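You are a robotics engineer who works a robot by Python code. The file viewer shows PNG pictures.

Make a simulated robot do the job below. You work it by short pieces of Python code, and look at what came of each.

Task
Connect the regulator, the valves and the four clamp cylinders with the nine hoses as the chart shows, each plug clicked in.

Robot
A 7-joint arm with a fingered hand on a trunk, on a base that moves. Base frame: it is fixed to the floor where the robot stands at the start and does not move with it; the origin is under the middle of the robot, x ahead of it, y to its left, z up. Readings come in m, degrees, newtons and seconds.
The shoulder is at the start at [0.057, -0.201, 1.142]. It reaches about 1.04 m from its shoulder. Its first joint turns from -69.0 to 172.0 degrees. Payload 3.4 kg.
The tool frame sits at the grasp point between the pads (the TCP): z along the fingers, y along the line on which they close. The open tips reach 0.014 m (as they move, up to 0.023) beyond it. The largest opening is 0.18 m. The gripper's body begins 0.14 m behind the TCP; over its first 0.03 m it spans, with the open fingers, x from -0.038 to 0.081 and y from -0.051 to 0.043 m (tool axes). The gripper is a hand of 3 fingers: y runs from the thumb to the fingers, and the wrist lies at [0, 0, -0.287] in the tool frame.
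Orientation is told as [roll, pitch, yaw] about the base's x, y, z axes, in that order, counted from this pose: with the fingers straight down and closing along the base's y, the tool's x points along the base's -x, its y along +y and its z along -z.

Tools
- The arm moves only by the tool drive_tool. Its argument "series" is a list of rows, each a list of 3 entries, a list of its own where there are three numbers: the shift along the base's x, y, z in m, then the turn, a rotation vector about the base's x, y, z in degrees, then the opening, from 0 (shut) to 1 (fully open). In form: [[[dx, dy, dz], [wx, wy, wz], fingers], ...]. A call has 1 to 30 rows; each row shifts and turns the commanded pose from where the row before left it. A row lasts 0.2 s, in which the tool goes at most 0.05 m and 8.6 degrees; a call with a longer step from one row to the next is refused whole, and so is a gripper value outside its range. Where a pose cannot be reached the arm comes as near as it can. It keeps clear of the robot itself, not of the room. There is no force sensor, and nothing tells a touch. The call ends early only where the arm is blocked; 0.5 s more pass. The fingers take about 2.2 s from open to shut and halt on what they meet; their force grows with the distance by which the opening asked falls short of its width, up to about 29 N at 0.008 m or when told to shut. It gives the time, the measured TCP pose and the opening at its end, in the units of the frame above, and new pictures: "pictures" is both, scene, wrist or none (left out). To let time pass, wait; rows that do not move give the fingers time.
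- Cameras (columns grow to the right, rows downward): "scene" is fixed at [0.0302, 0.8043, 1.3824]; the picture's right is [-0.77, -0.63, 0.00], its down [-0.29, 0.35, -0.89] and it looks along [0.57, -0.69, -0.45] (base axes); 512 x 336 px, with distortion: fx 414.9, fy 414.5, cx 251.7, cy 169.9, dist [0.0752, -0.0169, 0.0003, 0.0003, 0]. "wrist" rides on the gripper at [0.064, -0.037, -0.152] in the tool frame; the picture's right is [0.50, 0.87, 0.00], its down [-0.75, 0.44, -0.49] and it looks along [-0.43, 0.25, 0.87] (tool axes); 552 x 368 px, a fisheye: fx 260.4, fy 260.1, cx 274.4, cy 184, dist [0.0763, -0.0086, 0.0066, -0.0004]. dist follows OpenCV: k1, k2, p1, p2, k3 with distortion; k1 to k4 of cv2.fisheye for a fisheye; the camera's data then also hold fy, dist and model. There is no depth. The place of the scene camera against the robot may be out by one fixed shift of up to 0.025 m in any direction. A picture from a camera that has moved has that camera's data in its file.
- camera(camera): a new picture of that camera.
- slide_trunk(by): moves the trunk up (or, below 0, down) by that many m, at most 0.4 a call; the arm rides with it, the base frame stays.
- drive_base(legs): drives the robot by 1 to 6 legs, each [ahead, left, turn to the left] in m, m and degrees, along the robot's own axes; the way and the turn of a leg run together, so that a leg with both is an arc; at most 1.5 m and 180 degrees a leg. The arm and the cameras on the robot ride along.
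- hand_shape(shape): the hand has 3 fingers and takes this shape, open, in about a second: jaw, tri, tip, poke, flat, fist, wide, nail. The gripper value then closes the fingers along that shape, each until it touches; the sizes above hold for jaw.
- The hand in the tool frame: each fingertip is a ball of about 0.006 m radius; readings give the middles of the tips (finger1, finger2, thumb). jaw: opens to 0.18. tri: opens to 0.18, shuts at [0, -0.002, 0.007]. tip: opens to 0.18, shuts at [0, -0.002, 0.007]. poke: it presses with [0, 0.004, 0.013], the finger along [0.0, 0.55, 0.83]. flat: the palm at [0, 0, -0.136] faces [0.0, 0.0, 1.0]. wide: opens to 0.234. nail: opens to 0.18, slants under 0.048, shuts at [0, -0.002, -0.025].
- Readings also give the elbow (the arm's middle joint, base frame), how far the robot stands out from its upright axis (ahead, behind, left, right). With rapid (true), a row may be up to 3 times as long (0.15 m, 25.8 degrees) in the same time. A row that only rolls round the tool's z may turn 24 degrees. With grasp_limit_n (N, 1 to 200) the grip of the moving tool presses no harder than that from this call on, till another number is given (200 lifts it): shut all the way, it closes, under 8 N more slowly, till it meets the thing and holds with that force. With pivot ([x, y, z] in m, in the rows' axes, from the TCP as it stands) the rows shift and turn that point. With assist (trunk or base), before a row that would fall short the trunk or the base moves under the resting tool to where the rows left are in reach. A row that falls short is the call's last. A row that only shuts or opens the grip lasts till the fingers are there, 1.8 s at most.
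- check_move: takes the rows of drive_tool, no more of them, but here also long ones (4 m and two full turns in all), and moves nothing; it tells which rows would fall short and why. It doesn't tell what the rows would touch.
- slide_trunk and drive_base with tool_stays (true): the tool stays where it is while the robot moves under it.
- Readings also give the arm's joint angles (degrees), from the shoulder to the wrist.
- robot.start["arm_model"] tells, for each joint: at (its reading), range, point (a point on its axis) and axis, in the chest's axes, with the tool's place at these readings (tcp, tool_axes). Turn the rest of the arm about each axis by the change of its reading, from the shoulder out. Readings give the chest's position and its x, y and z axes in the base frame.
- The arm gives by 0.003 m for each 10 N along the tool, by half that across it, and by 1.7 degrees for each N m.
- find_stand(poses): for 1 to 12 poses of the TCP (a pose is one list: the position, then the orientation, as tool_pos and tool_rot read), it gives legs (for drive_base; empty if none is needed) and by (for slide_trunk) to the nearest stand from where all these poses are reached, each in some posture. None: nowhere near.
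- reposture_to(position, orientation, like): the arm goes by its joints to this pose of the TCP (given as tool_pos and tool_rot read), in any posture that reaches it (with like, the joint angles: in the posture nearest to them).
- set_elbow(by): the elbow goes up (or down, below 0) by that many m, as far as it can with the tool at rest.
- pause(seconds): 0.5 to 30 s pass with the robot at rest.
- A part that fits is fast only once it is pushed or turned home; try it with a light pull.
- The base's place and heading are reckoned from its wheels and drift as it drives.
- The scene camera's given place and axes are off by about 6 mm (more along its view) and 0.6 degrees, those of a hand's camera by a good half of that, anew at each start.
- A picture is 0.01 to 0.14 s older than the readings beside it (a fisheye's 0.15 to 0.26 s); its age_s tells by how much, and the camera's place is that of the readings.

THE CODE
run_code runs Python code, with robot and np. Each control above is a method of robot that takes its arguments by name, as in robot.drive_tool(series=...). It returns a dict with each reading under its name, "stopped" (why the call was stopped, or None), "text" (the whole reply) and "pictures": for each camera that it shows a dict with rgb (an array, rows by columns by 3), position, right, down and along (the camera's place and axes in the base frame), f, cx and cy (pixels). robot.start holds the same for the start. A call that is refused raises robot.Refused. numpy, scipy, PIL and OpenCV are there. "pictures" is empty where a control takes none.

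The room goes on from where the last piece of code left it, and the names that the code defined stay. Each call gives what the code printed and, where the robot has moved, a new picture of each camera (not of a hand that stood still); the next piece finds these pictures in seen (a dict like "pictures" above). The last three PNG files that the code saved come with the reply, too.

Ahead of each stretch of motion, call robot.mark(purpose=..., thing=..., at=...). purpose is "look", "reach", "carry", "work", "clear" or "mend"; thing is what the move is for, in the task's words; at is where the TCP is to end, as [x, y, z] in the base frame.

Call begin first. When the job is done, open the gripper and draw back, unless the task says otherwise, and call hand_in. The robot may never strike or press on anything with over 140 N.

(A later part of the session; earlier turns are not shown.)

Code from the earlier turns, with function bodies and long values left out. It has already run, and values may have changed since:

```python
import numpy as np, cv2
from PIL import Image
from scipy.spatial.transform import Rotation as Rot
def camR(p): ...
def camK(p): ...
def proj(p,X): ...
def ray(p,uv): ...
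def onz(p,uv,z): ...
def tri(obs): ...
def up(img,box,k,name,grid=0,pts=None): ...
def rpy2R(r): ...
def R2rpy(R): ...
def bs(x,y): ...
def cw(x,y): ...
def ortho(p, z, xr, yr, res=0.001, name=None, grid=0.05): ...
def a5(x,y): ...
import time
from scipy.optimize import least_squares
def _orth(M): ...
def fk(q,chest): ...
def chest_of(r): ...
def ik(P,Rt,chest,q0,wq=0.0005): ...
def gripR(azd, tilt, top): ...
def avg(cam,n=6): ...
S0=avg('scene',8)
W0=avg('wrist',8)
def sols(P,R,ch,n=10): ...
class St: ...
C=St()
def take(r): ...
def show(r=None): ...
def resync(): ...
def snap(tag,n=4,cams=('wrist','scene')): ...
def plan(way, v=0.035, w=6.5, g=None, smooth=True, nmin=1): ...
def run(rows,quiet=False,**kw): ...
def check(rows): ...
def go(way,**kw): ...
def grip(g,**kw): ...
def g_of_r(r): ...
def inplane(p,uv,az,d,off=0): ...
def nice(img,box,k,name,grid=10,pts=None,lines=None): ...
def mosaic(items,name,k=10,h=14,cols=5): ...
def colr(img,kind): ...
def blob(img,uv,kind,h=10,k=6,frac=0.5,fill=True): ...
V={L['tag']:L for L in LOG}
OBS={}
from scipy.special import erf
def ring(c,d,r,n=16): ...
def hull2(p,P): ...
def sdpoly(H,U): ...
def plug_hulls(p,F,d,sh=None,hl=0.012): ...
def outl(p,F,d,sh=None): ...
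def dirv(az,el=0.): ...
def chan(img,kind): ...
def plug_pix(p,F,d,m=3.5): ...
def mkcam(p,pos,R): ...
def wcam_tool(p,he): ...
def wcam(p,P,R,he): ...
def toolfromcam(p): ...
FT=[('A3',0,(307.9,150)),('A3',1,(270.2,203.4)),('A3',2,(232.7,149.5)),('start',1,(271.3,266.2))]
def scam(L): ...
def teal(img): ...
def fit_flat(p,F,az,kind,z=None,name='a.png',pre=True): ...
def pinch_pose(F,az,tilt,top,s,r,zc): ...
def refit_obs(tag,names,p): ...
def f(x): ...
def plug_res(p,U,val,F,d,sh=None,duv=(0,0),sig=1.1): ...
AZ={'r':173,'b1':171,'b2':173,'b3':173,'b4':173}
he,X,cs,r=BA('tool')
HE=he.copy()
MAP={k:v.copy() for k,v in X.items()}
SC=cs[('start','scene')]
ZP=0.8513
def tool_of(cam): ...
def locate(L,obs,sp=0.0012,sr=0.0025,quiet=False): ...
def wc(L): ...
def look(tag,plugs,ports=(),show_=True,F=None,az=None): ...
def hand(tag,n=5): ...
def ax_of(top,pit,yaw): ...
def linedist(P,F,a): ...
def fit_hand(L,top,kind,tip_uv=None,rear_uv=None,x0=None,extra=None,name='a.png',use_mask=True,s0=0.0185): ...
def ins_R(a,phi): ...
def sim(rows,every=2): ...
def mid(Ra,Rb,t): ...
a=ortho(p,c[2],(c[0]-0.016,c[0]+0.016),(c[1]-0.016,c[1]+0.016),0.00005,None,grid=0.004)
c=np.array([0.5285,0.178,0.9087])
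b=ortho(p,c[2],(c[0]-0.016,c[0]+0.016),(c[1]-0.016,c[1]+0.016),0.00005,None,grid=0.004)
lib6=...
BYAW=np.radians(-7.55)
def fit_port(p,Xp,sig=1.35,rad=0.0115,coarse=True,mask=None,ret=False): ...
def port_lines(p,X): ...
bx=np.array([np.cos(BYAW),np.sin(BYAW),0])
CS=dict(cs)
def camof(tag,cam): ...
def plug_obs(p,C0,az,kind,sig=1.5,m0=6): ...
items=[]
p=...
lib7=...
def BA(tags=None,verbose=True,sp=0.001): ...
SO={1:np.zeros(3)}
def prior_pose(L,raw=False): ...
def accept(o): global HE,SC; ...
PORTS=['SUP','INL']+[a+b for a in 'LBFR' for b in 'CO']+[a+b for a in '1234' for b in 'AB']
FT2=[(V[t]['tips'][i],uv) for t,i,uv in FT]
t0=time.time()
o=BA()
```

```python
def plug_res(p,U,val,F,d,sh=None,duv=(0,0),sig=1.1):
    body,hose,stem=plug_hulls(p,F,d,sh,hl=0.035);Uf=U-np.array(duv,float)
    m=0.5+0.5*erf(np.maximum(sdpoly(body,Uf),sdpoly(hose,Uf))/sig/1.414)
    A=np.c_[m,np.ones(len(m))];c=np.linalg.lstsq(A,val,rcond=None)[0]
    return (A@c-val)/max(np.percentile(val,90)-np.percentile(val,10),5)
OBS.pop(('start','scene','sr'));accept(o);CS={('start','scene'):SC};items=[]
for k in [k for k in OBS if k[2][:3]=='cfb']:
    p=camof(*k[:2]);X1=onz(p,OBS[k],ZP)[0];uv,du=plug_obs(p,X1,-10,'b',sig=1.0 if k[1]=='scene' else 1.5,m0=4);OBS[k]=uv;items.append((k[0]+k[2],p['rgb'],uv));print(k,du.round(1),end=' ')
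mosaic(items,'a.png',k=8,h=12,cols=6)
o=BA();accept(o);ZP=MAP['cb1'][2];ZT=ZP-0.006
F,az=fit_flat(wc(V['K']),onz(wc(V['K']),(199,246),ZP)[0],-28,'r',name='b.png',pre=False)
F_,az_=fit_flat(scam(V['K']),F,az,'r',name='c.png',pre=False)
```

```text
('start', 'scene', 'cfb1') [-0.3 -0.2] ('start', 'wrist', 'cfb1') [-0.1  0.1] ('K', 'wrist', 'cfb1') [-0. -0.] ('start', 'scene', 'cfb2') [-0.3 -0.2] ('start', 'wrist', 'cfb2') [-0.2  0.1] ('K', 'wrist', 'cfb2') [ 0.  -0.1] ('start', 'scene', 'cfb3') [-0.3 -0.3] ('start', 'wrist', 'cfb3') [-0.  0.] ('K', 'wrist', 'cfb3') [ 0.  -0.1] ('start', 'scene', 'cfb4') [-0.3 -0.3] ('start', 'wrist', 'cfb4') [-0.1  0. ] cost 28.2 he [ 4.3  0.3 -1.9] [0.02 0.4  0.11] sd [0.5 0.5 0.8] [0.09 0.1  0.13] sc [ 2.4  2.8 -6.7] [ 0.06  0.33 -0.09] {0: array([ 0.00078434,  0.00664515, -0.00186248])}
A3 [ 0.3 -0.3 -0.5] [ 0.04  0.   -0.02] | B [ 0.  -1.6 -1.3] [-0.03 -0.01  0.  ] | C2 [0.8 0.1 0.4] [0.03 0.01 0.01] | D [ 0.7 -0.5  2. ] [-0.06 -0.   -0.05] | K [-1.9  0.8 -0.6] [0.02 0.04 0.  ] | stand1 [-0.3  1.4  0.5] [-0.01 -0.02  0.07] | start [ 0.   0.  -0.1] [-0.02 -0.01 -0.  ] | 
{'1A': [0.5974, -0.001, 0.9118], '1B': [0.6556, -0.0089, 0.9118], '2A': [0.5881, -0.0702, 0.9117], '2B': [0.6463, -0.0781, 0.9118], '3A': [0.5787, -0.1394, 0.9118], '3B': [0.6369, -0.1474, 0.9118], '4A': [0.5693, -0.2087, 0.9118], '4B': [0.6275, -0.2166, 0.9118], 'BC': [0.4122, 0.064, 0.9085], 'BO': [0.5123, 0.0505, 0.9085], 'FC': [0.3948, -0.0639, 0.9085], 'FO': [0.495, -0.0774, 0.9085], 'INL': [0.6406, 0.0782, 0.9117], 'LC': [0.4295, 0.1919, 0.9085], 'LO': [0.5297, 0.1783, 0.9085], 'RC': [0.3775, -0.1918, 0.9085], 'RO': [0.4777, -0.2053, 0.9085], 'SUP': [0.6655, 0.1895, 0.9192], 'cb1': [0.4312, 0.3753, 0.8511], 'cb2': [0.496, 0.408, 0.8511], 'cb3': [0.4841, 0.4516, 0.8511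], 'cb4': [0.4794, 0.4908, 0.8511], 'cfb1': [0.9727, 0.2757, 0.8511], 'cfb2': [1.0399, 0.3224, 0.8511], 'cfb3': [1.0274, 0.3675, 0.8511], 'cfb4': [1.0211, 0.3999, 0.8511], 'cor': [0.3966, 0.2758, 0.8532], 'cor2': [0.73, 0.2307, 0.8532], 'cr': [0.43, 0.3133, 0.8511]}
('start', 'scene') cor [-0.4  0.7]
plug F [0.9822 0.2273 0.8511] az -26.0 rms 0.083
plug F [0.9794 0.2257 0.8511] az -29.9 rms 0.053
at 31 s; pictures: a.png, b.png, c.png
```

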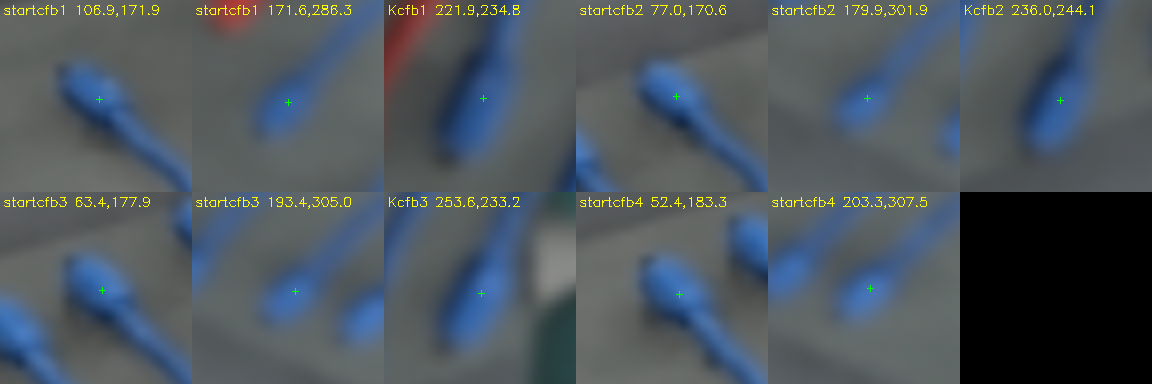

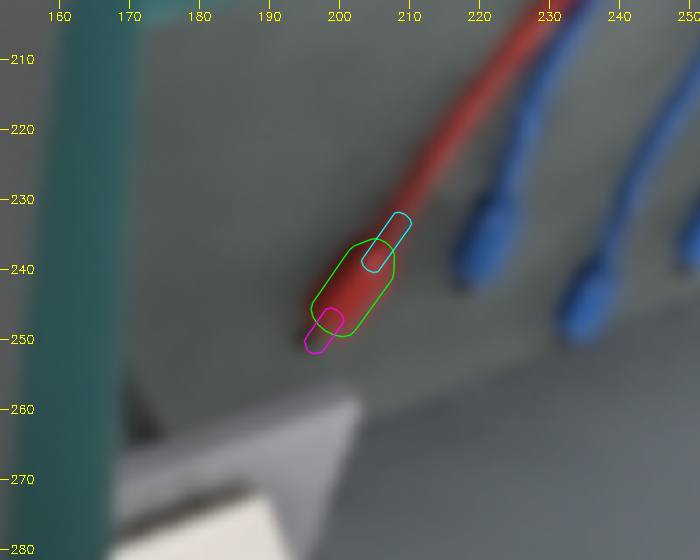

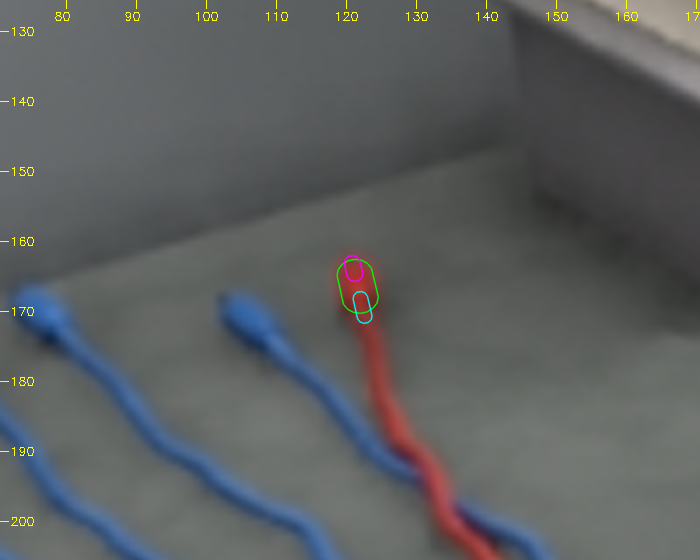

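```python
p=scam(V['K'])
ortho(p,ZT+0.003,(0.38,1.1),(0.1,0.58),0.0006,'a.png',grid=0.02)
Fn,azn=fit_flat(p,onz(p,(218,260),ZP)[0],173,'r',name='b.png',pre=False)
dH=V['H'];dH2=dict(dH);dH2['p'],dH2['R']=prior_pose(dH)
print([inplane(scam(dH),uv,30,dH2,off).round(0) for uv,off in [((208.5,239),0.007),((228.5,257.5),0.006)]],dH['tips'][0])
print([inplane(wc(dH),uv,30,dH2,off).round(0) for uv,off in [((386.5,173.5),-0.008),((325.5,147),-0.006)]])
# chart stand corners
for uv in [(174,140.5),(134,120.5),(291,104)]:
    print(onz(SC,uv,0.96).round(3),onz(SC,uv,0.94).round(3))
print(onz(SC,(182.5,171.5),ZT),tri([(SC,(174.5,138)),(wc(V['K']),(203,258.5))]),tri([(SC,(177.5,135.5)),(wc(V['K']),(189,272))]))
```

```text
plug F [0.4874 0.3513 0.8511] az 174.4 rms 0.122
[array([ 57., -74.]), array([ 40., -24.])] [0.012  0.0052 0.0056]
[array([ 55., -70.]), array([ 39., -16.])]
[[0.798 0.18  0.96 ]] [[0.835 0.15  0.94 ]]
[[0.992 0.156 0.96 ]] [[1.039 0.125 0.94 ]]
[[ 0.737 -0.253  0.96 ]] [[ 0.771 -0.304  0.94 ]]
[[0.82607358 0.13703311 0.84513754]] (array([0.81081702, 0.16631962, 0.95596644]), [array([0.3, 1.1]), array([0.9, 2.5])]) (array([0.82077416, 0.14814507, 0.95692929]), [array([0.1, 0.2]), array([0.2, 0.5])])
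at 31 s; pictures: a.png, b.png
```

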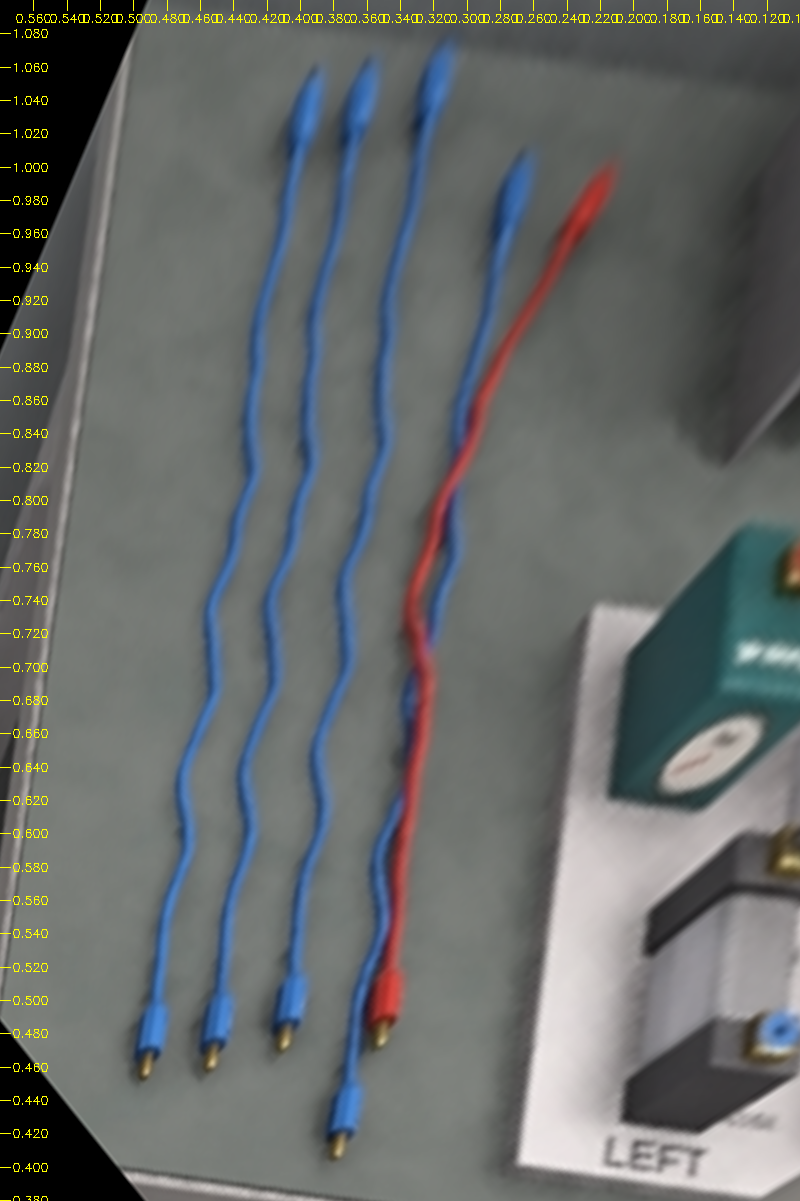

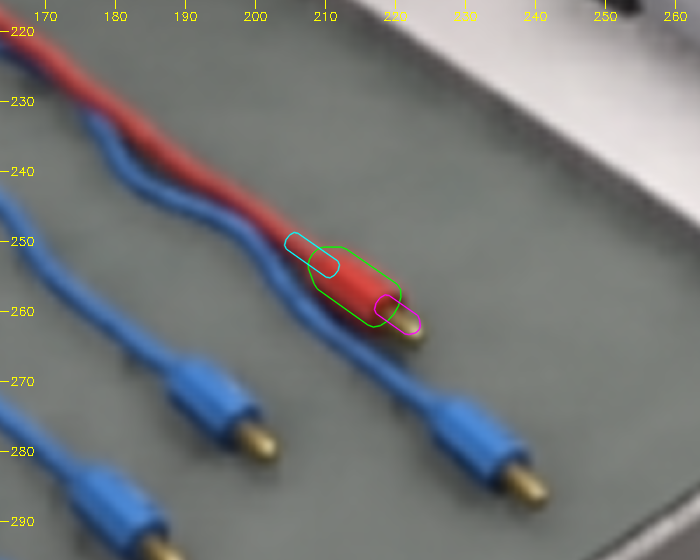

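```python
from scipy.ndimage import map_coordinates, gaussian_filter
def trace(img,kind,start,direc,step=2.0,n=400,thr=25,w=7):
    m=gaussian_filter(chan(img,kind),0.8);p=np.array(start,float);d=np.array(direc,float);d/=np.linalg.norm(d);out=[];miss=0
    for i in range(n):
        q=p+d*step;nn=np.array([-d[1],d[0]]);t=np.linspace(-w,w,29);S=q+t[:,None]*nn
        if not(1<q[0]<img.shape[1]-2 and 1<q[1]<img.shape[0]-2): break
        v=map_coordinates(m,[S[:,1],S[:,0]],order=1)
        if v.max()<thr or v[0]>0.7*v.max() or v[-1]>0.7*v.max():
            miss+=1;p=q
            if miss>45: break
            continue
        ww=np.clip(v-0.5*v.max(),0,None);c=q+nn*(ww@t/ww.sum())
        if miss==0: d=0.75*d+0.25*(c-p)/np.linalg.norm(c-p);d/=np.linalg.norm(d)
        miss=0;p=c;out.append(c)
    return np.array(out)
L=V['I'];pw=wc(L);ps=scam(L)
tw=trace(pw['rgb'],'r',(290,184),(1,0.75),w=12);ts=trace(ps['rgb'],'r',(133,176),(1,0.8),step=1,w=4)
rs=ray(ps,ts);out=[]
for uv in tw[::4]:
    v=ray(pw,uv)[0];n=np.cross(v,rs);dist=np.abs(n@(ps['position']-pw['position']))/np.linalg.norm(n,axis=1);j=dist.argmin()
    X,e=tri([(pw,uv),(ps,ts[j])])
    if dist[j]<0.001: out.append(X)
out=np.array(out);print(np.c_[out[:,:2],(out[:,2]-ZT-0.0027)*1000].round(3))
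up(pw['rgb'],(250,150,552,368),3,'a.png',pts=tw);up(ps['rgb'],(110,150,280,270),6,'b.png',pts=ts[::3])
for nm,k,st_,dr in [('red','r',(133.5,176),(1,.8)),('b1','b',(110,174),(1,.9)),('b2','b',(80,173.5),(1,.9))]:
    t=trace(S0['rgb'],k,st_,dr,step=1,w=4,n=200);X=onz(SC,t,ZT+0.003);X=X[X[:,0]>{'red':0.446,'b1':0.446,'b2':0.511}[nm]][::4];print(nm,np.linalg.norm(np.diff(X,axis=0),axis=1).sum(),X[0],X[-1])
```

```text
[[ 0.452  0.313 43.835]
 [ 0.457  0.313 42.484]
 [ 0.461  0.311 39.99 ]
 [ 0.467  0.31  38.936]
 [ 0.472  0.31  37.925]
 [ 0.476  0.308 35.529]
 [ 0.481  0.308 34.617]
 [ 0.486  0.308 33.806]
 [ 0.491  0.308 32.94 ]
 [ 0.496  0.306 30.411]
 [ 0.501  0.306 29.809]
 [ 0.506  0.307 32.4  ]]
red 0.45611081072930487 [0.89698972 0.244455   0.84813754] [0.44809175 0.30886888 0.84813754]
b1 0.5148186393350506 [0.95381645 0.27826402 0.84813754] [0.45331687 0.37022221 0.84813754]
b2 0.5135479766450091 [1.01847541 0.32502621 0.84813754] [0.51676296 0.40358028 0.84813754]
at 31 s; pictures: a.png, b.png
```

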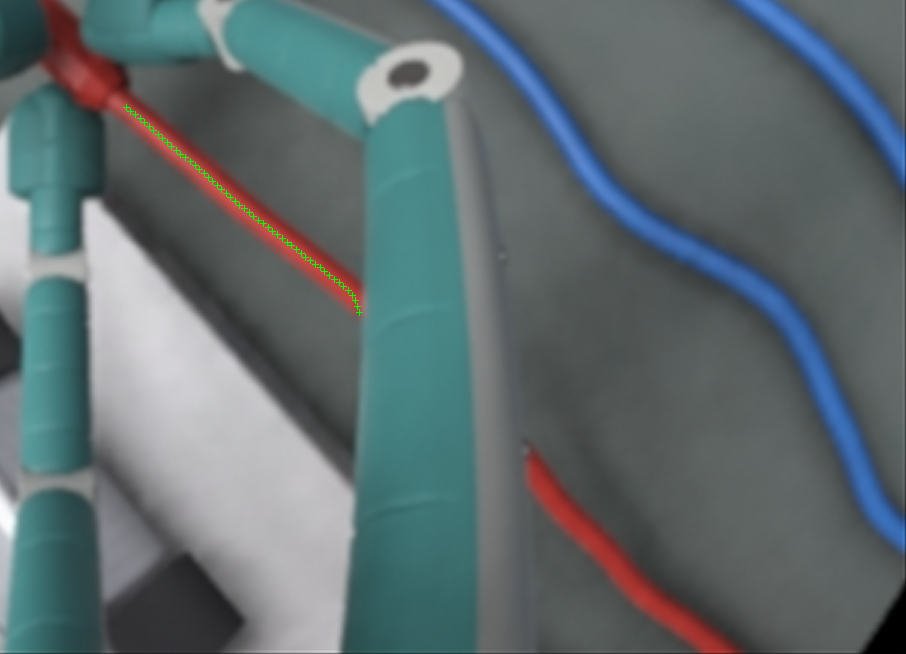

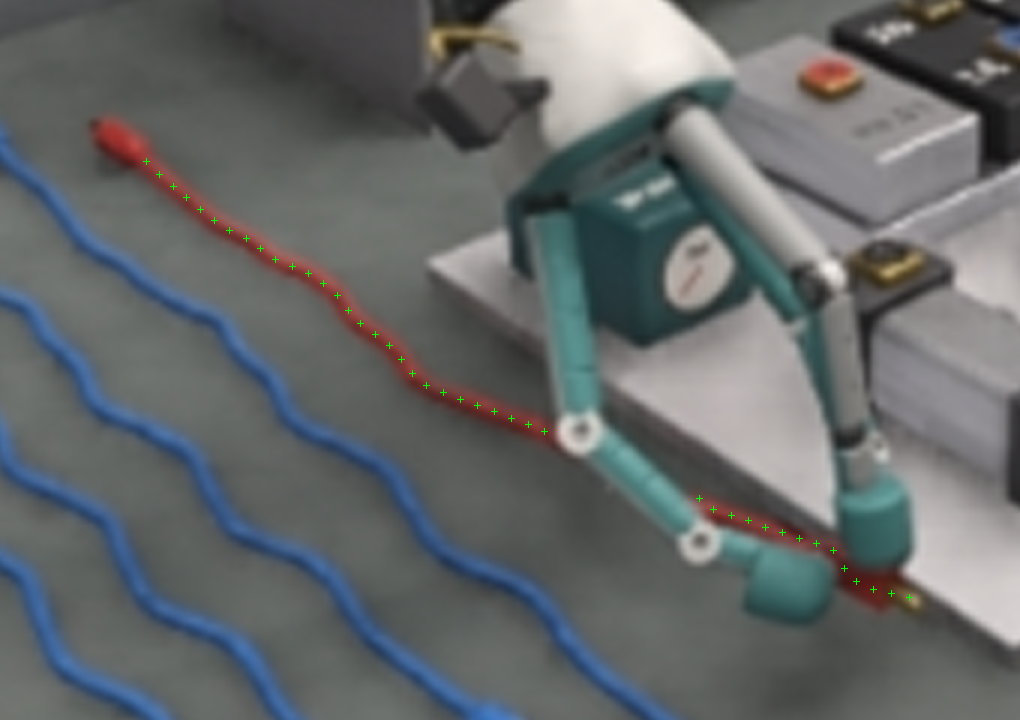

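```python
F=np.array([0.981,0.2265,ZP]);az=-27.5;TILT=55
Pg,Rg=pinch_pose(F,az,TILT,'th',0.018,0.0134,ZP)
Bp=Pg-Rg[:,2]*0.05+[0,0,0.02]
print(Pg,Bp,np.degrees(Rot.from_matrix(Rg@C.cR.T).as_rotvec()))
way=[(np.array([0.72,0.27,1.02]),mid(C.cR,Rg,0.45),0.1),(np.array([0.85,0.29,0.97]),mid(C.cR,Rg,0.85),g_of_r(0.022)),(Bp,Rg,g_of_r(0.022))]
rows=plan(way,v=0.04,w=8);print(len(rows),check(rows));sim(rows)
print(check(rows+[[(Pg-Bp).tolist(),[0,0,0],0.2]])[:200])
```

```text
[0.96335638 0.23568469 0.8606409 ] [0.92702654 0.2545968  0.90931972] [-98.29211565 -38.40310424  58.11290543]
17 every row is in reach
fingertips at the last pose, as now bent (base frame): [[0.927, 0.251, 0.903], [0.931, 0.258, 0.902], [0.932, 0.253, 0.908]]
0 [0.667 0.189 0.986] [107.  75. -88. 124. 113. -59. -27.] 0.0 0.0 elb [ 0.3  -0.2   1.16] wr [0.6  0.01 1.2 ]
2 [0.683 0.213 0.996] [111.  66. -89. 123. 105. -67. -26.] 0.0 0.0 elb [ 0.35 -0.17  1.19] wr [0.62 0.08 1.24]
4 [0.699 0.238 1.007] [114.  56. -91. 122.  98. -74. -27.] 0.0 0.0 elb [ 0.4  -0.14  1.21] wr [0.63 0.15 1.27]
6 [0.717 0.262 1.016] [117.  46. -93. 120.  93. -80. -30.] 0.0 0.0 elb [ 0.44 -0.09  1.24] wr [0.63 0.22 1.29]
8 [0.75  0.275 1.008] [118.  38. -98. 116.  85. -84. -36.] 0.0 0.0 elb [ 0.47 -0.05  1.25] wr [0.64 0.28 1.27]
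10 [0.792 0.281 0.992] [ 118.   30. -104.  111.   76.  -86.  -43.] 0.0 0.0 elb [ 0.5  -0.    1.26] wr [0.66 0.33 1.24]
12 [0.834 0.287 0.976] [ 116.   24. -111.  107.   66.  -86.  -50.] 0.0 0.0 elb [0.52 0.04 1.25] wr [0.67 0.37 1.2 ]
14 [0.884 0.274 0.943] [ 114.   19. -119.  100.   55.  -82.  -56.] 0.0 0.0 elb [0.53 0.06 1.23] wr [0.69 0.37 1.13]
16 [0.927 0.255 0.909] [ 110.   17. -126.   94.   46.  -77.  -60.] 0.0 0.0 elb [0.54 0.07 1.21] wr [0.72 0.36 1.07]
every row is in reach
fingertips at the last pose, as now bent (base frame): [[0.963, 0.232, 0.854], [0.968, 0.239, 0.853], [0.969, 0.234, 0.86]]
at 31 s; pictures: scene, wrist
```

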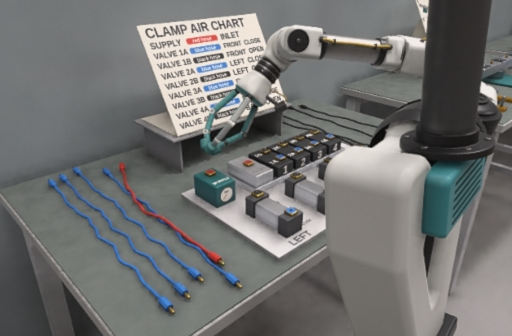

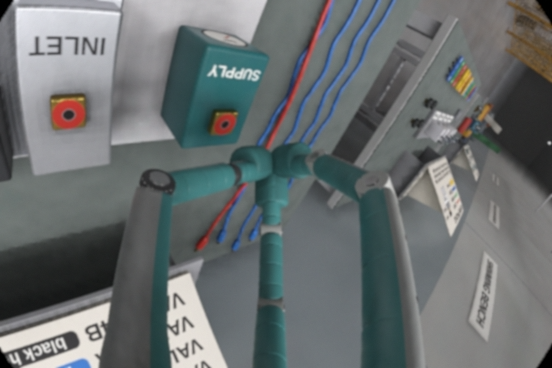

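```python
robot.mark(purpose='mend',thing='red hose plug',at=Pg.round(3).tolist())
run(rows,grasp_limit_n=6)
def plug_locate(L,names,ports=(),add=True,**kw):
    p=wc(L);obs={}
    for n in names:
        obs['c'+n],du=plug_obs(p,MAP['c'+n],AZ[n],'b' if 'b' in n else ('k' if 'k' in n else 'r'),m0=5)
    for n in ports: obs[n]=fit_port(p,MAP[n],mask=np.zeros((400,600),bool) if n=='SUP' else None)
    if add:
        for n,v in obs.items(): OBS[(L['tag'],'wrist',n)]=v
    return locate(L,obs,**kw)
d=snap('L',n=6);V['L']=d
p=wc(d)
lines=outl(p,F,dirv(az))
for n in ['fb1','fb2','fb3','fb4']: lines+=outl(p,MAP['c'+n]+dirv(AZ[n])*0.014,dirv(AZ[n]))
nice(p['rgb'],(150,60,450,330),4,'a.png',20,None,lines)
```

```text
t 34.6 stopped None pos [0.9261, 0.256, 0.9102] rot [-55.1, 0.1, 62.5] w 0.0325 | err mm [-0.9  1.4  0.9] deg [-0.13 -0.04 -0.  ]
   q [110.8, 17.9, -125.5, 95.6, 45.6, -78.5, -59.4] elbow [0.5362, 0.0781, 1.2119] tip r [23.3 23.  21.7] z [7.4 7.5 7.3]
at 35 s; pictures: scene, wrist, a.png
```

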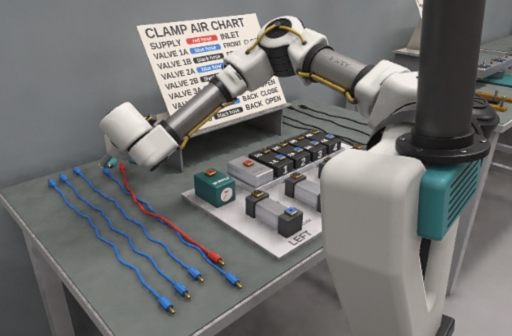

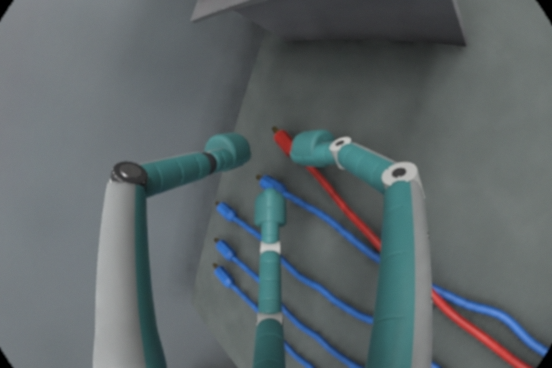

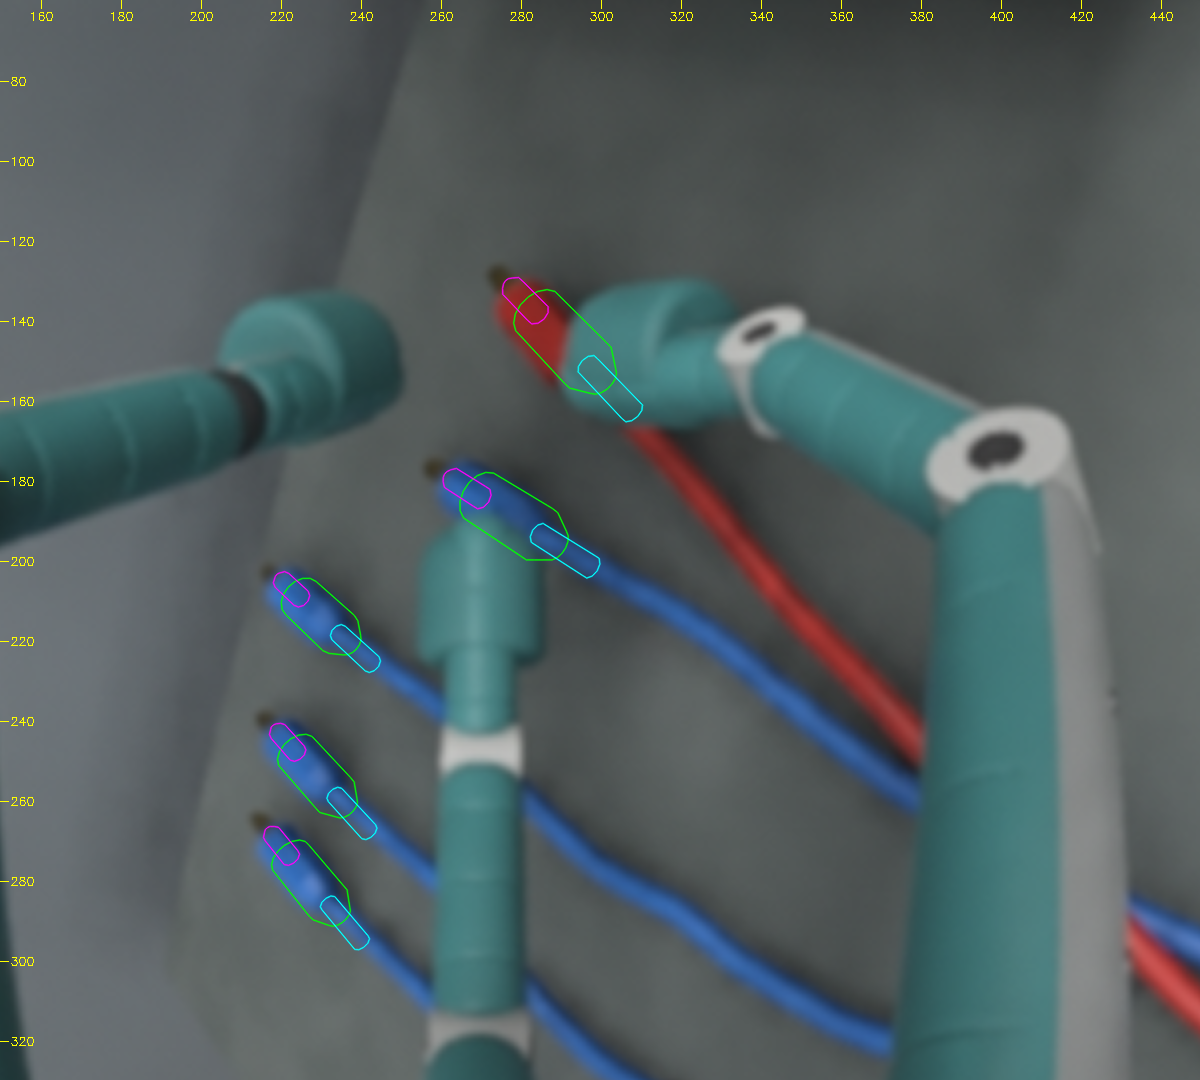

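```python
for k in [k for k in OBS if k[2][:3]=='cfb']: OBS.pop(k)
p=wc(d)
for n in ['fb1','fb2','fb3','fb4']:
    Fq,a_=fit_flat(p,MAP['c'+n]+dirv(AZ[n])*0.021,AZ[n],'b',name=None,pre=False);MAP['c'+n]=Fq-dirv(a_)*0.014;AZ[n]=a_
F,az=fit_flat(p,F+dirv(az)*0.007,az,'r',pre=False)
def cur(L): return (L['P'],L['Rt']) if 'P' in L else prior_pose(L)
def to(L,P,R):
    # commanded pose that brings the true tool (as in snapshot L, taken at the present pose) to P,R
    Pt,Rt=cur(L);return C.cp+(P-Pt),R@Rt.T@C.cR
Pg,Rg=pinch_pose(F,az,TILT,'th',0.018,0.0134,ZP)
Pc,Rc=to(d,Pg+[0,0,0.009],Rg);print(Pg)
go([(Pc-Rg[:,2]*0.012+[0,0,0.008],Rc),(Pc,Rc,g_of_r(0.020))],v=0.018)
d=snap('M',n=6);V['M']=d
F2,az2=fit_flat(wc(d),F,az,'r',pre=False,name='b.png')
Pt,Rt=cur(d);print(Pt,(Pt+C.tips@Rt.T).round(4))
```

```text
plug F [0.995  0.2728 0.8511] az -8.4 rms 0.098
plug F [1.0622 0.3205 0.8511] az -7.4 rms 0.079
plug F [1.0501 0.3652 0.8511] az -7.1 rms 0.09
plug F [1.0436 0.3981 0.8511] az -7.0 rms 0.089
plug F [0.9884 0.2246 0.8511] az -29.5 rms 0.075
[0.97105464 0.23437512 0.8606409 ]
t 36.1 stopped None pos [0.9705, 0.2346, 0.8672] rot [-54.9, -0.2, 60.6] w 0.0273 | err mm [-0.3  2.7 -1.9] deg [ 0.07 -0.04  0.12]
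   q [104.2, 16.1, -125.5, 83.4, 43.3, -73.3, -62.1] elbow [0.5436, 0.0848, 1.1732] tip r [19.7 19.4 20. ] z [6.5 6.4 7.1]
plug F [0.9874 0.2255 0.8511] az -31.2 rms 0.119
[0.9722947  0.2347817  0.86813734] [[0.9636 0.2205 0.856 ]
 [0.9802 0.2496 0.8565]
 [0.9872 0.226  0.8804]]
at 36 s; pictures: scene, wrist, a.png, b.png
```

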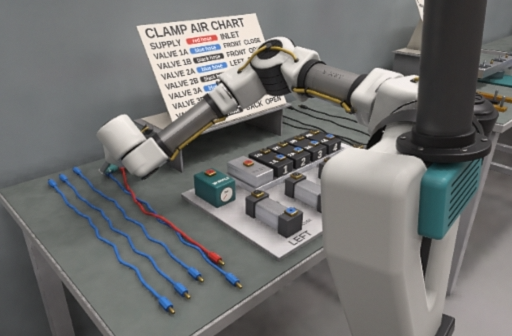

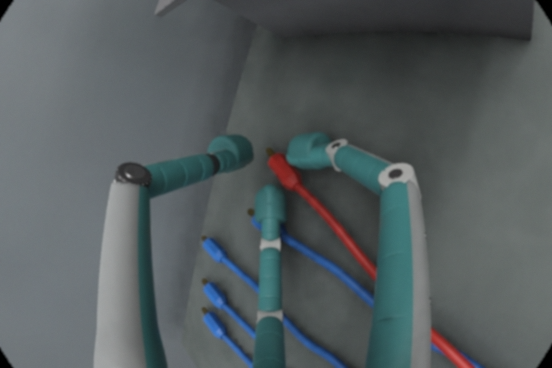

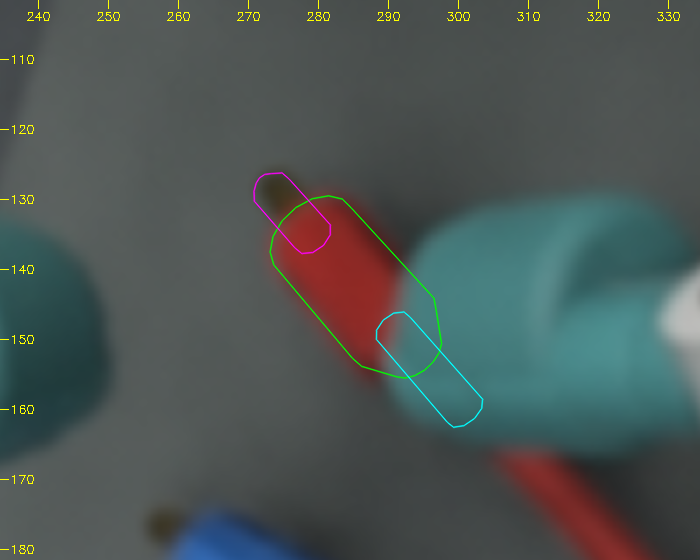

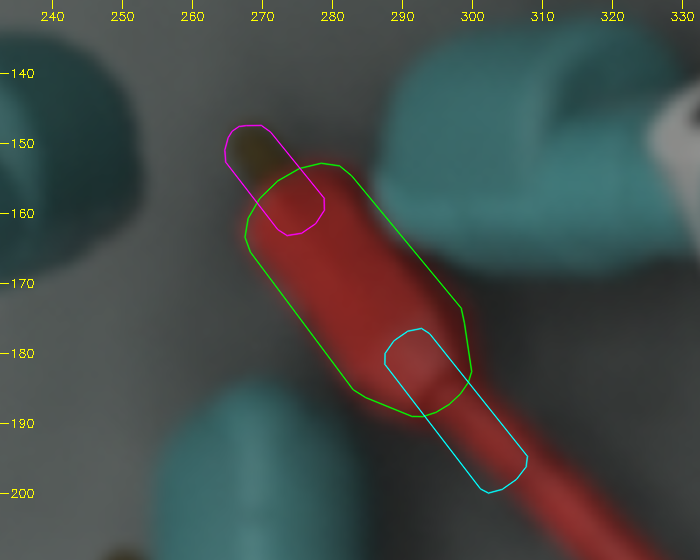

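```python
F,az=(F+F2)/2,-30
tips0=C.tips.copy()
go([(C.cp+[-0.0016,0.0004,-0.007],None)],v=0.004,nmin=2)
d=snap('N',n=6);V['N']=d
print(C.tips-tips0)
def shift(a,b,box):
    x0,y0,x1,y1=box;A=cv2.cvtColor(a,cv2.COLOR_RGB2GRAY).astype(np.float32);B=cv2.cvtColor(b,cv2.COLOR_RGB2GRAY).astype(np.float32)
    M=np.array([[1,0,x0],[0,1,y0]],np.float32)
    cc,M=cv2.findTransformECC(A[y0:y1,x0:x1],B,M,cv2.MOTION_TRANSLATION,(3,100,1e-6),None,1);return (M[:,2]-[x0,y0]).round(2),round(cc,3)
a,b=V['M']['wrist']['rgb'],d['wrist']['rgb']
print('f1',shift(a,b,(318,134,352,166)),'f2',shift(a,b,(257,232,284,256)),'th',shift(a,b,(195,148,225,178)))
F3,az3=fit_flat(wc(d),F,az,'r',pre=False,name='b.png')
Pt,Rt=cur(d);print(Pt,(Pt+C.tips@Rt.T).round(4))
```

```text
t 37.1 stopped None pos [0.9667, 0.2349, 0.8611] rot [-54.9, -0.4, 60.7] w 0.0272 | err mm [-2.5  2.6 -1. ] deg [ 0.24 -0.14  0.22]
   q [103.7, 16.4, -125.6, 83.9, 42.6, -73.3, -61.3] elbow [0.5435, 0.0864, 1.168] tip r [19.9 18.2 20. ] z [6.9 5.7 7.1]
[[ 0.0005 -0.0004  0.0004]
 [ 0.0004 -0.0016 -0.0007]
 [ 0.      0.      0.    ]]
f1 (array([ 0.71, -0.35]), 0.991) f2 (array([-1.02, -0.49]), 0.992) th (array([-0.28, -0.42]), 0.993)
plug F [0.9838 0.2255 0.8511] az -31.0 rms 0.12
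[0.96780471 0.23480928 0.86116979] [[0.9594 0.2198 0.8491]
 [0.9758 0.2491 0.8513]
 [0.9827 0.226  0.8734]]
at 37 s; pictures: scene, wrist, b.png
```

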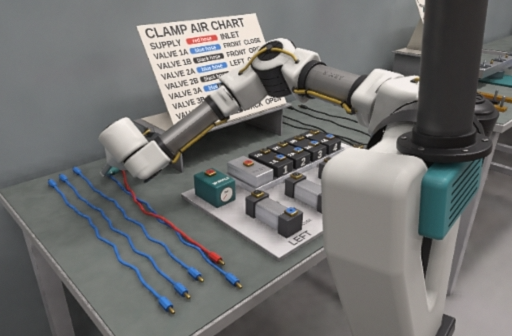

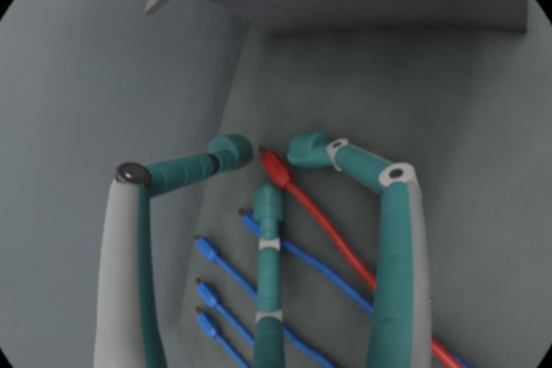

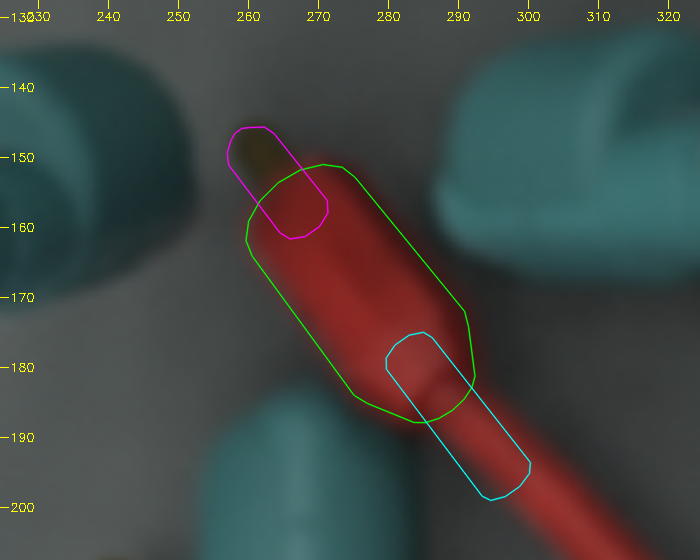

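```python
rows=[[[-0.0003,0.0002,-0.0012],[0,0,0],g_of_r(rr)] for rr in (0.0175,0.0155,0.0135)]+[[[0,0,0],[0,0,0],g_of_r(0.009)]]
run(rows);print(C.tips)
d=snap('O',n=4);V['O']=d;a1=up(d['wrist']['rgb'],(230,125,320,205),7,None,10)
robot.mark(purpose='carry',thing='red hose plug to INLET',at=(C.cp+[0,0,0.03]).round(3).tolist())
go([(C.cp+[0,0,0.03],None)],v=0.008)
d=snap('P',n=6);V['P']=d;print(C.tips);a2=up(d['wrist']['rgb'],(230,125,320,205),7,None,10)
Image.fromarray(np.hstack([a1,a2])).save('a.png')
```

```text
t 38.5 stopped None pos [0.9663, 0.2361, 0.8578] rot [-55.0, -0.2, 60.7] w 0.0131 | err mm [-2.   3.2 -0.7] deg [ 0.02 -0.13  0.22]
   q [103.3, 16.2, -125.7, 83.6, 42.4, -73.4, -61.1] elbow [0.5467, 0.0856, 1.1646] tip r [11.1  9.1  6. ] z [5.2 6.3 3.9]
[[ 0.0107  0.003   0.0052]
 [-0.0091  0.0004  0.0063]
 [-0.0003 -0.006   0.0039]]
t 39.9 stopped None pos [0.9656, 0.2361, 0.8887] rot [-54.9, -0.2, 60.6] w 0.0124 | err mm [-2.7  3.2  0.2] deg [ 0.07 -0.04  0.12]
   q [105.8, 17.1, -124.1, 85.5, 44.2, -74.8, -63.2] elbow [0.5439, 0.0845, 1.1823] tip r [10.6  9.6  5. ] z [6.1 6.5 5.8]
[[ 0.0101  0.0032  0.0061]
 [-0.0093  0.0024  0.0065]
 [-0.0001 -0.005   0.0058]]
at 40 s; pictures: scene, wrist, a.png
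```

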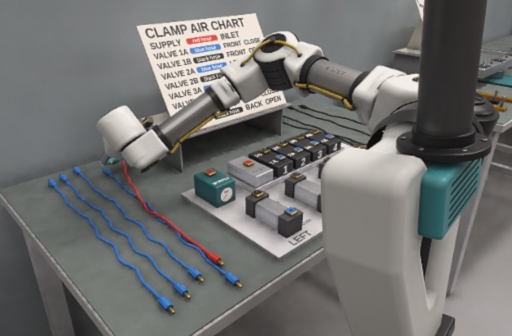

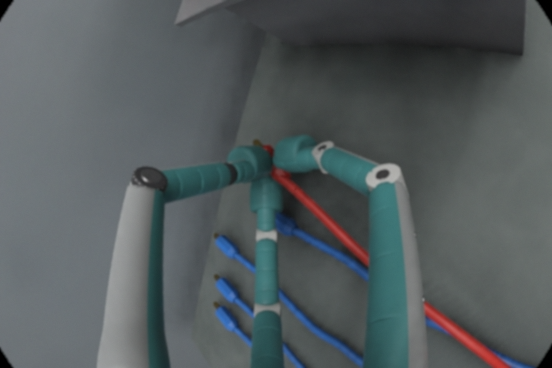

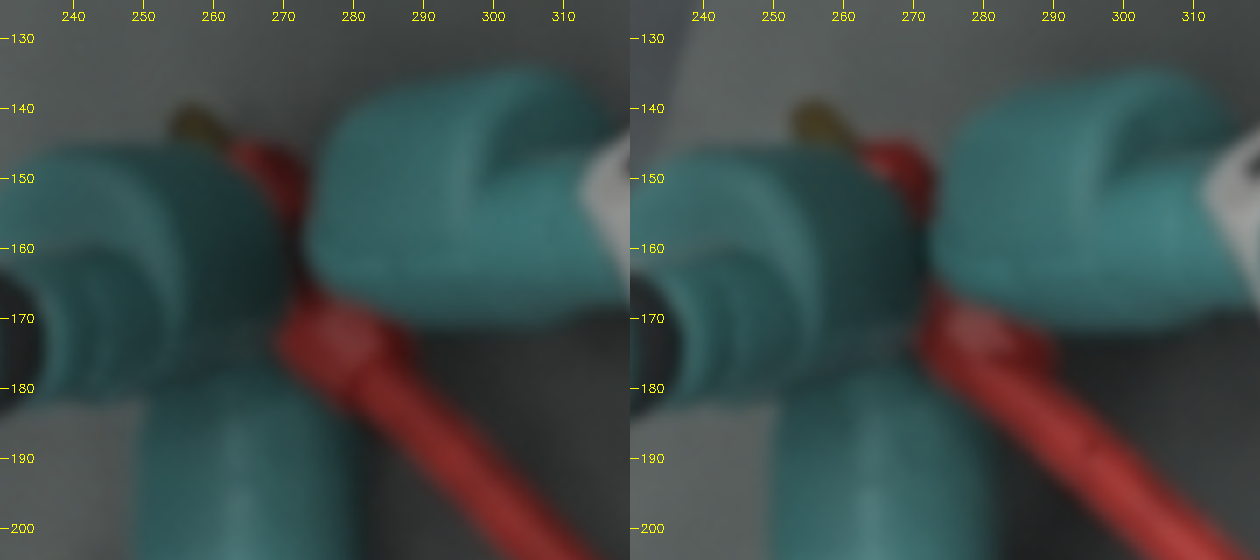

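```python
d=snap('P',n=14);V['P']=d
def gam(img,g=0.6,k=1.0): return (np.clip(img/255.*k,0,1)**g*255).astype(np.uint8)
pt=wcam_tool(d['wrist'],HE)
def balls(p,tips,r=0.0058): 
    return [(proj(p,np.vstack([R_,R_[:1]])),(255,255,255)) for R_ in (ring(t,t-p['position'],r,20) for t in tips)]
a=nice(gam(d['wrist']['rgb'],0.7,1.6),(240,130,305,195),13,None,10)
b=nice(gam(V['N']['wrist']['rgb'],0.7,1.6),(240,130,305,195),13,None,10)
Image.fromarray(np.hstack([a,b])).save('a.png')
p=scam(d);c=proj(p,C.p)[0];nice(gam(p['rgb'],0.8,1.2),(c[0]-30,c[1]-25,c[0]+50,c[1]+55),12,'c.png',10)
print(proj(pt,C.tips))
```

```text
[[281.95649291 159.53034534]
 [266.83356672 180.79238566]
 [263.87433681 166.16114141]]
at 40 s; pictures: a.png, c.png
```

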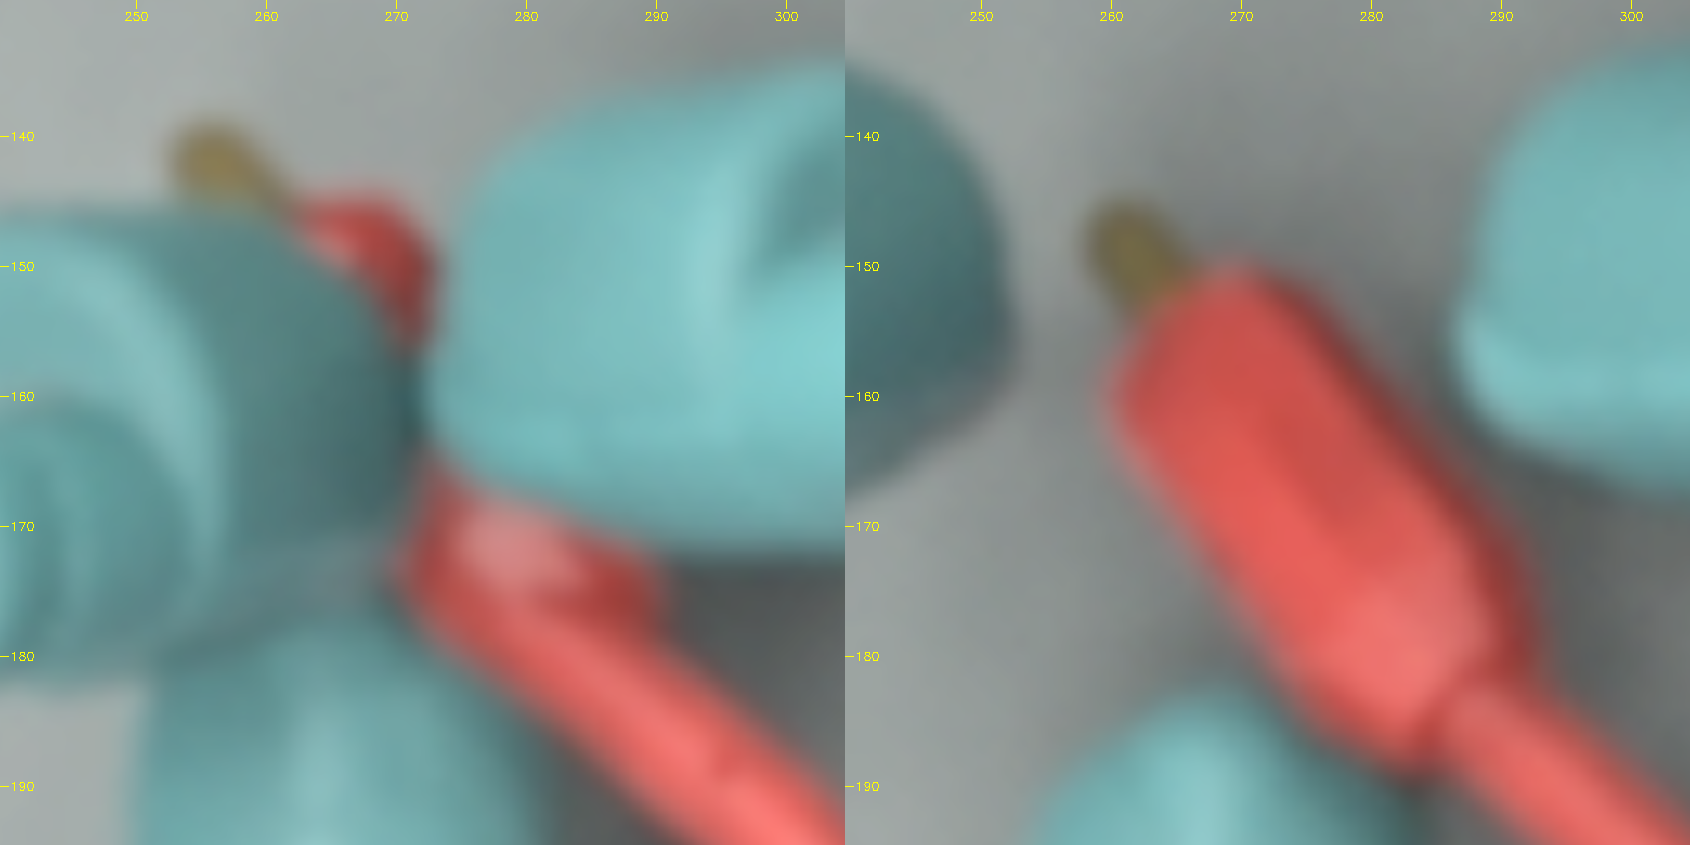

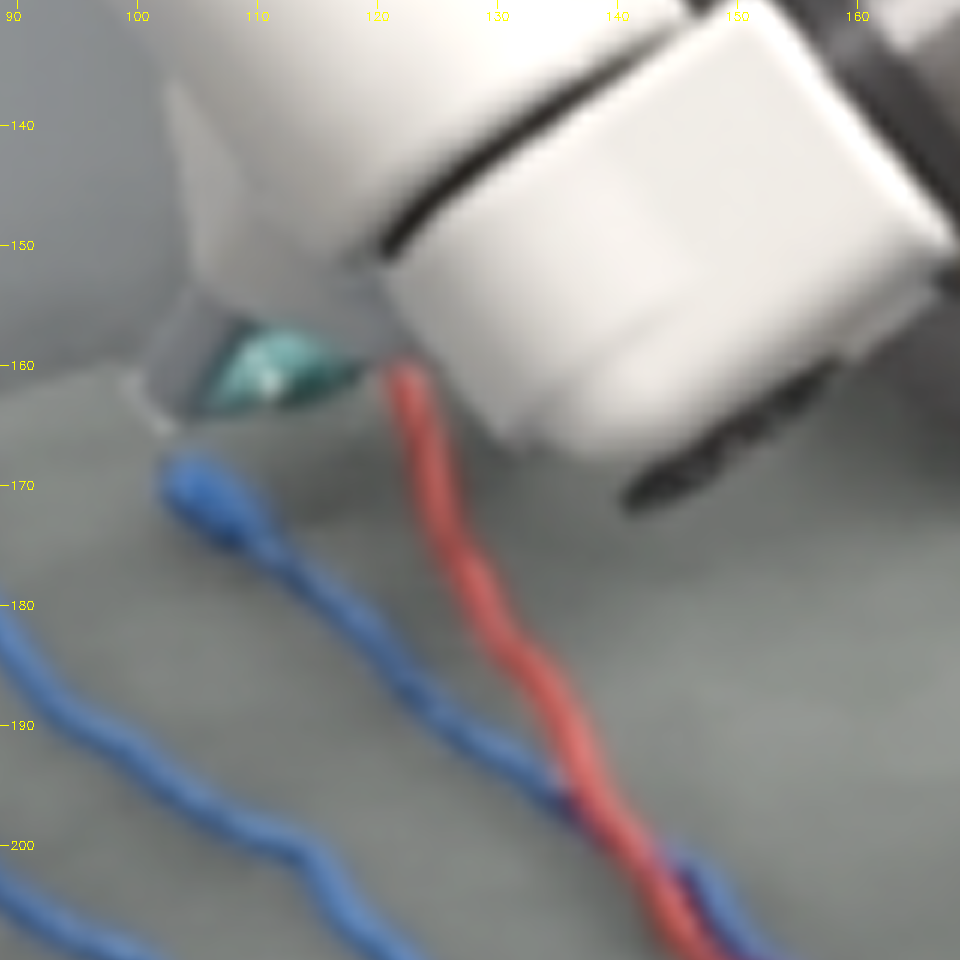

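```python
robot.mark(purpose='mend',thing='red hose plug',at=(C.cp+[0,0,-0.027]).round(3).tolist())
go([(C.cp+[0,0,-0.028],None)],v=0.01,quiet=True)
run([[[0.001,-0.0005,0.0005],[0,0,0],g_of_r(0.014)],[[0.001,-0.0005,0.0005],[0,0,0],g_of_r(0.019)],[[0,0,0],[0,0,0],g_of_r(0.019)]])
d=snap('Q',n=6);V['Q']=d
F3,az3=fit_flat(wc(d),F3,az,'r',name='b.png')
Pt,Rt=cur(d);B_=Pt+C.tips@Rt.T;print(Pt,B_.round(4))
def rel(F,az,B_,side=(0,1)):
    m=B_[list(side)].mean(0);dd=dirv(az);print('pinch s',round((F-m)@dd*1000,1),'lateral(left+)',round((m-F)@dirv(az+90)*1000,1),'height',round((m[2]-F[2])*1000,1))
rel(F3,az3,B_)
```

```text
t 42.3 stopped None pos [0.9681, 0.234, 0.8619] rot [-54.9, -0.2, 60.5] w 0.0263 | err mm [-2.2  2.1  0.4] deg [ 0.07 -0.04  0.02]
   q [103.1, 16.6, -124.8, 83.6, 42.1, -73.7, -61.9] elbow [0.5438, 0.0879, 1.1644] tip r [17.8 16.8 17.9] z [7.  6.  7.5]
plug F [0.9864 0.2222 0.8511] az -30.3 rms 0.136
[0.96965097 0.23484853 0.8623485 ] [[0.9629 0.2205 0.8518]
 [0.9782 0.2477 0.8536]
 [0.9839 0.2267 0.8727]]
pinch s 19.7 lateral(left+) 2.3 height 1.5
at 42 s; pictures: scene, wrist, b.png
```

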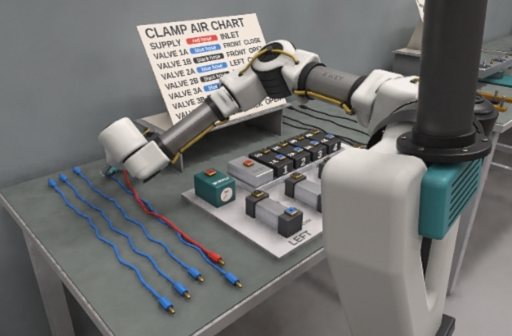

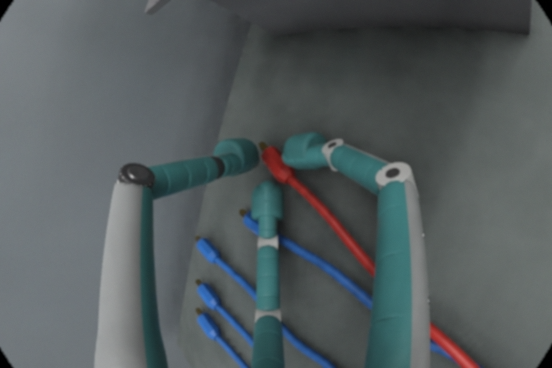

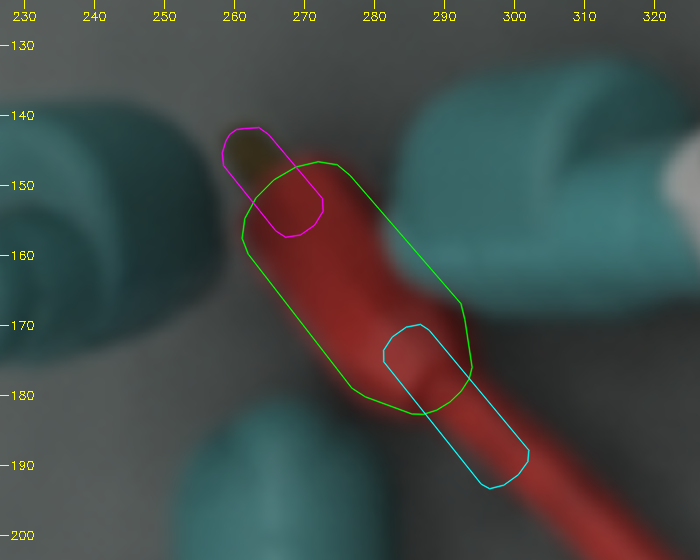

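```python
F,az=F3,az3
go([(C.cp+dirv(az)*0.002-dirv(az+90)*0.002+[0,0,-0.0035],None)],v=0.003,nmin=2)
d=snap('R',n=6);V['R']=d
a,b=V['M']['wrist']['rgb'],d['wrist']['rgb']
print('f1',shift(a,b,(318,134,352,166)),'f2',shift(a,b,(257,232,284,256)),'th',shift(a,b,(195,148,225,178)));print(C.tips)
F3,az3=fit_flat(wc(d),F3,az,'r',name='b.png')
Pt,Rt=cur(d);B_=Pt+C.tips@Rt.T;rel(F3,az3,B_)
```

```text
t 43.0 stopped None pos [0.9686, 0.2323, 0.8598] rot [-54.9, -0.4, 60.6] w 0.025 | err mm [-2.4  3.2  1.8] deg [ 0.24 -0.14  0.12]
   q [103.4, 16.4, -125.7, 83.5, 42.4, -72.9, -61.3] elbow [0.5447, 0.0892, 1.1695] tip r [19.4 20.  20. ] z [6.7 7.8 8.1]
f1 (array([-1.1 ,  0.31]), 0.993) f2 (array([0.3 , 0.25]), 0.992) th (array([0.79, 0.05]), 0.989)
[[ 0.0167  0.0098  0.0067]
 [-0.0176  0.0096  0.0078]
 [-0.0005 -0.02    0.0081]]
plug F [0.9847 0.2202 0.8511] az -29.3 rms 0.127
pinch s 18.3 lateral(left+) 3.4 height -4.0
at 43 s; pictures: scene, wrist, b.png
```

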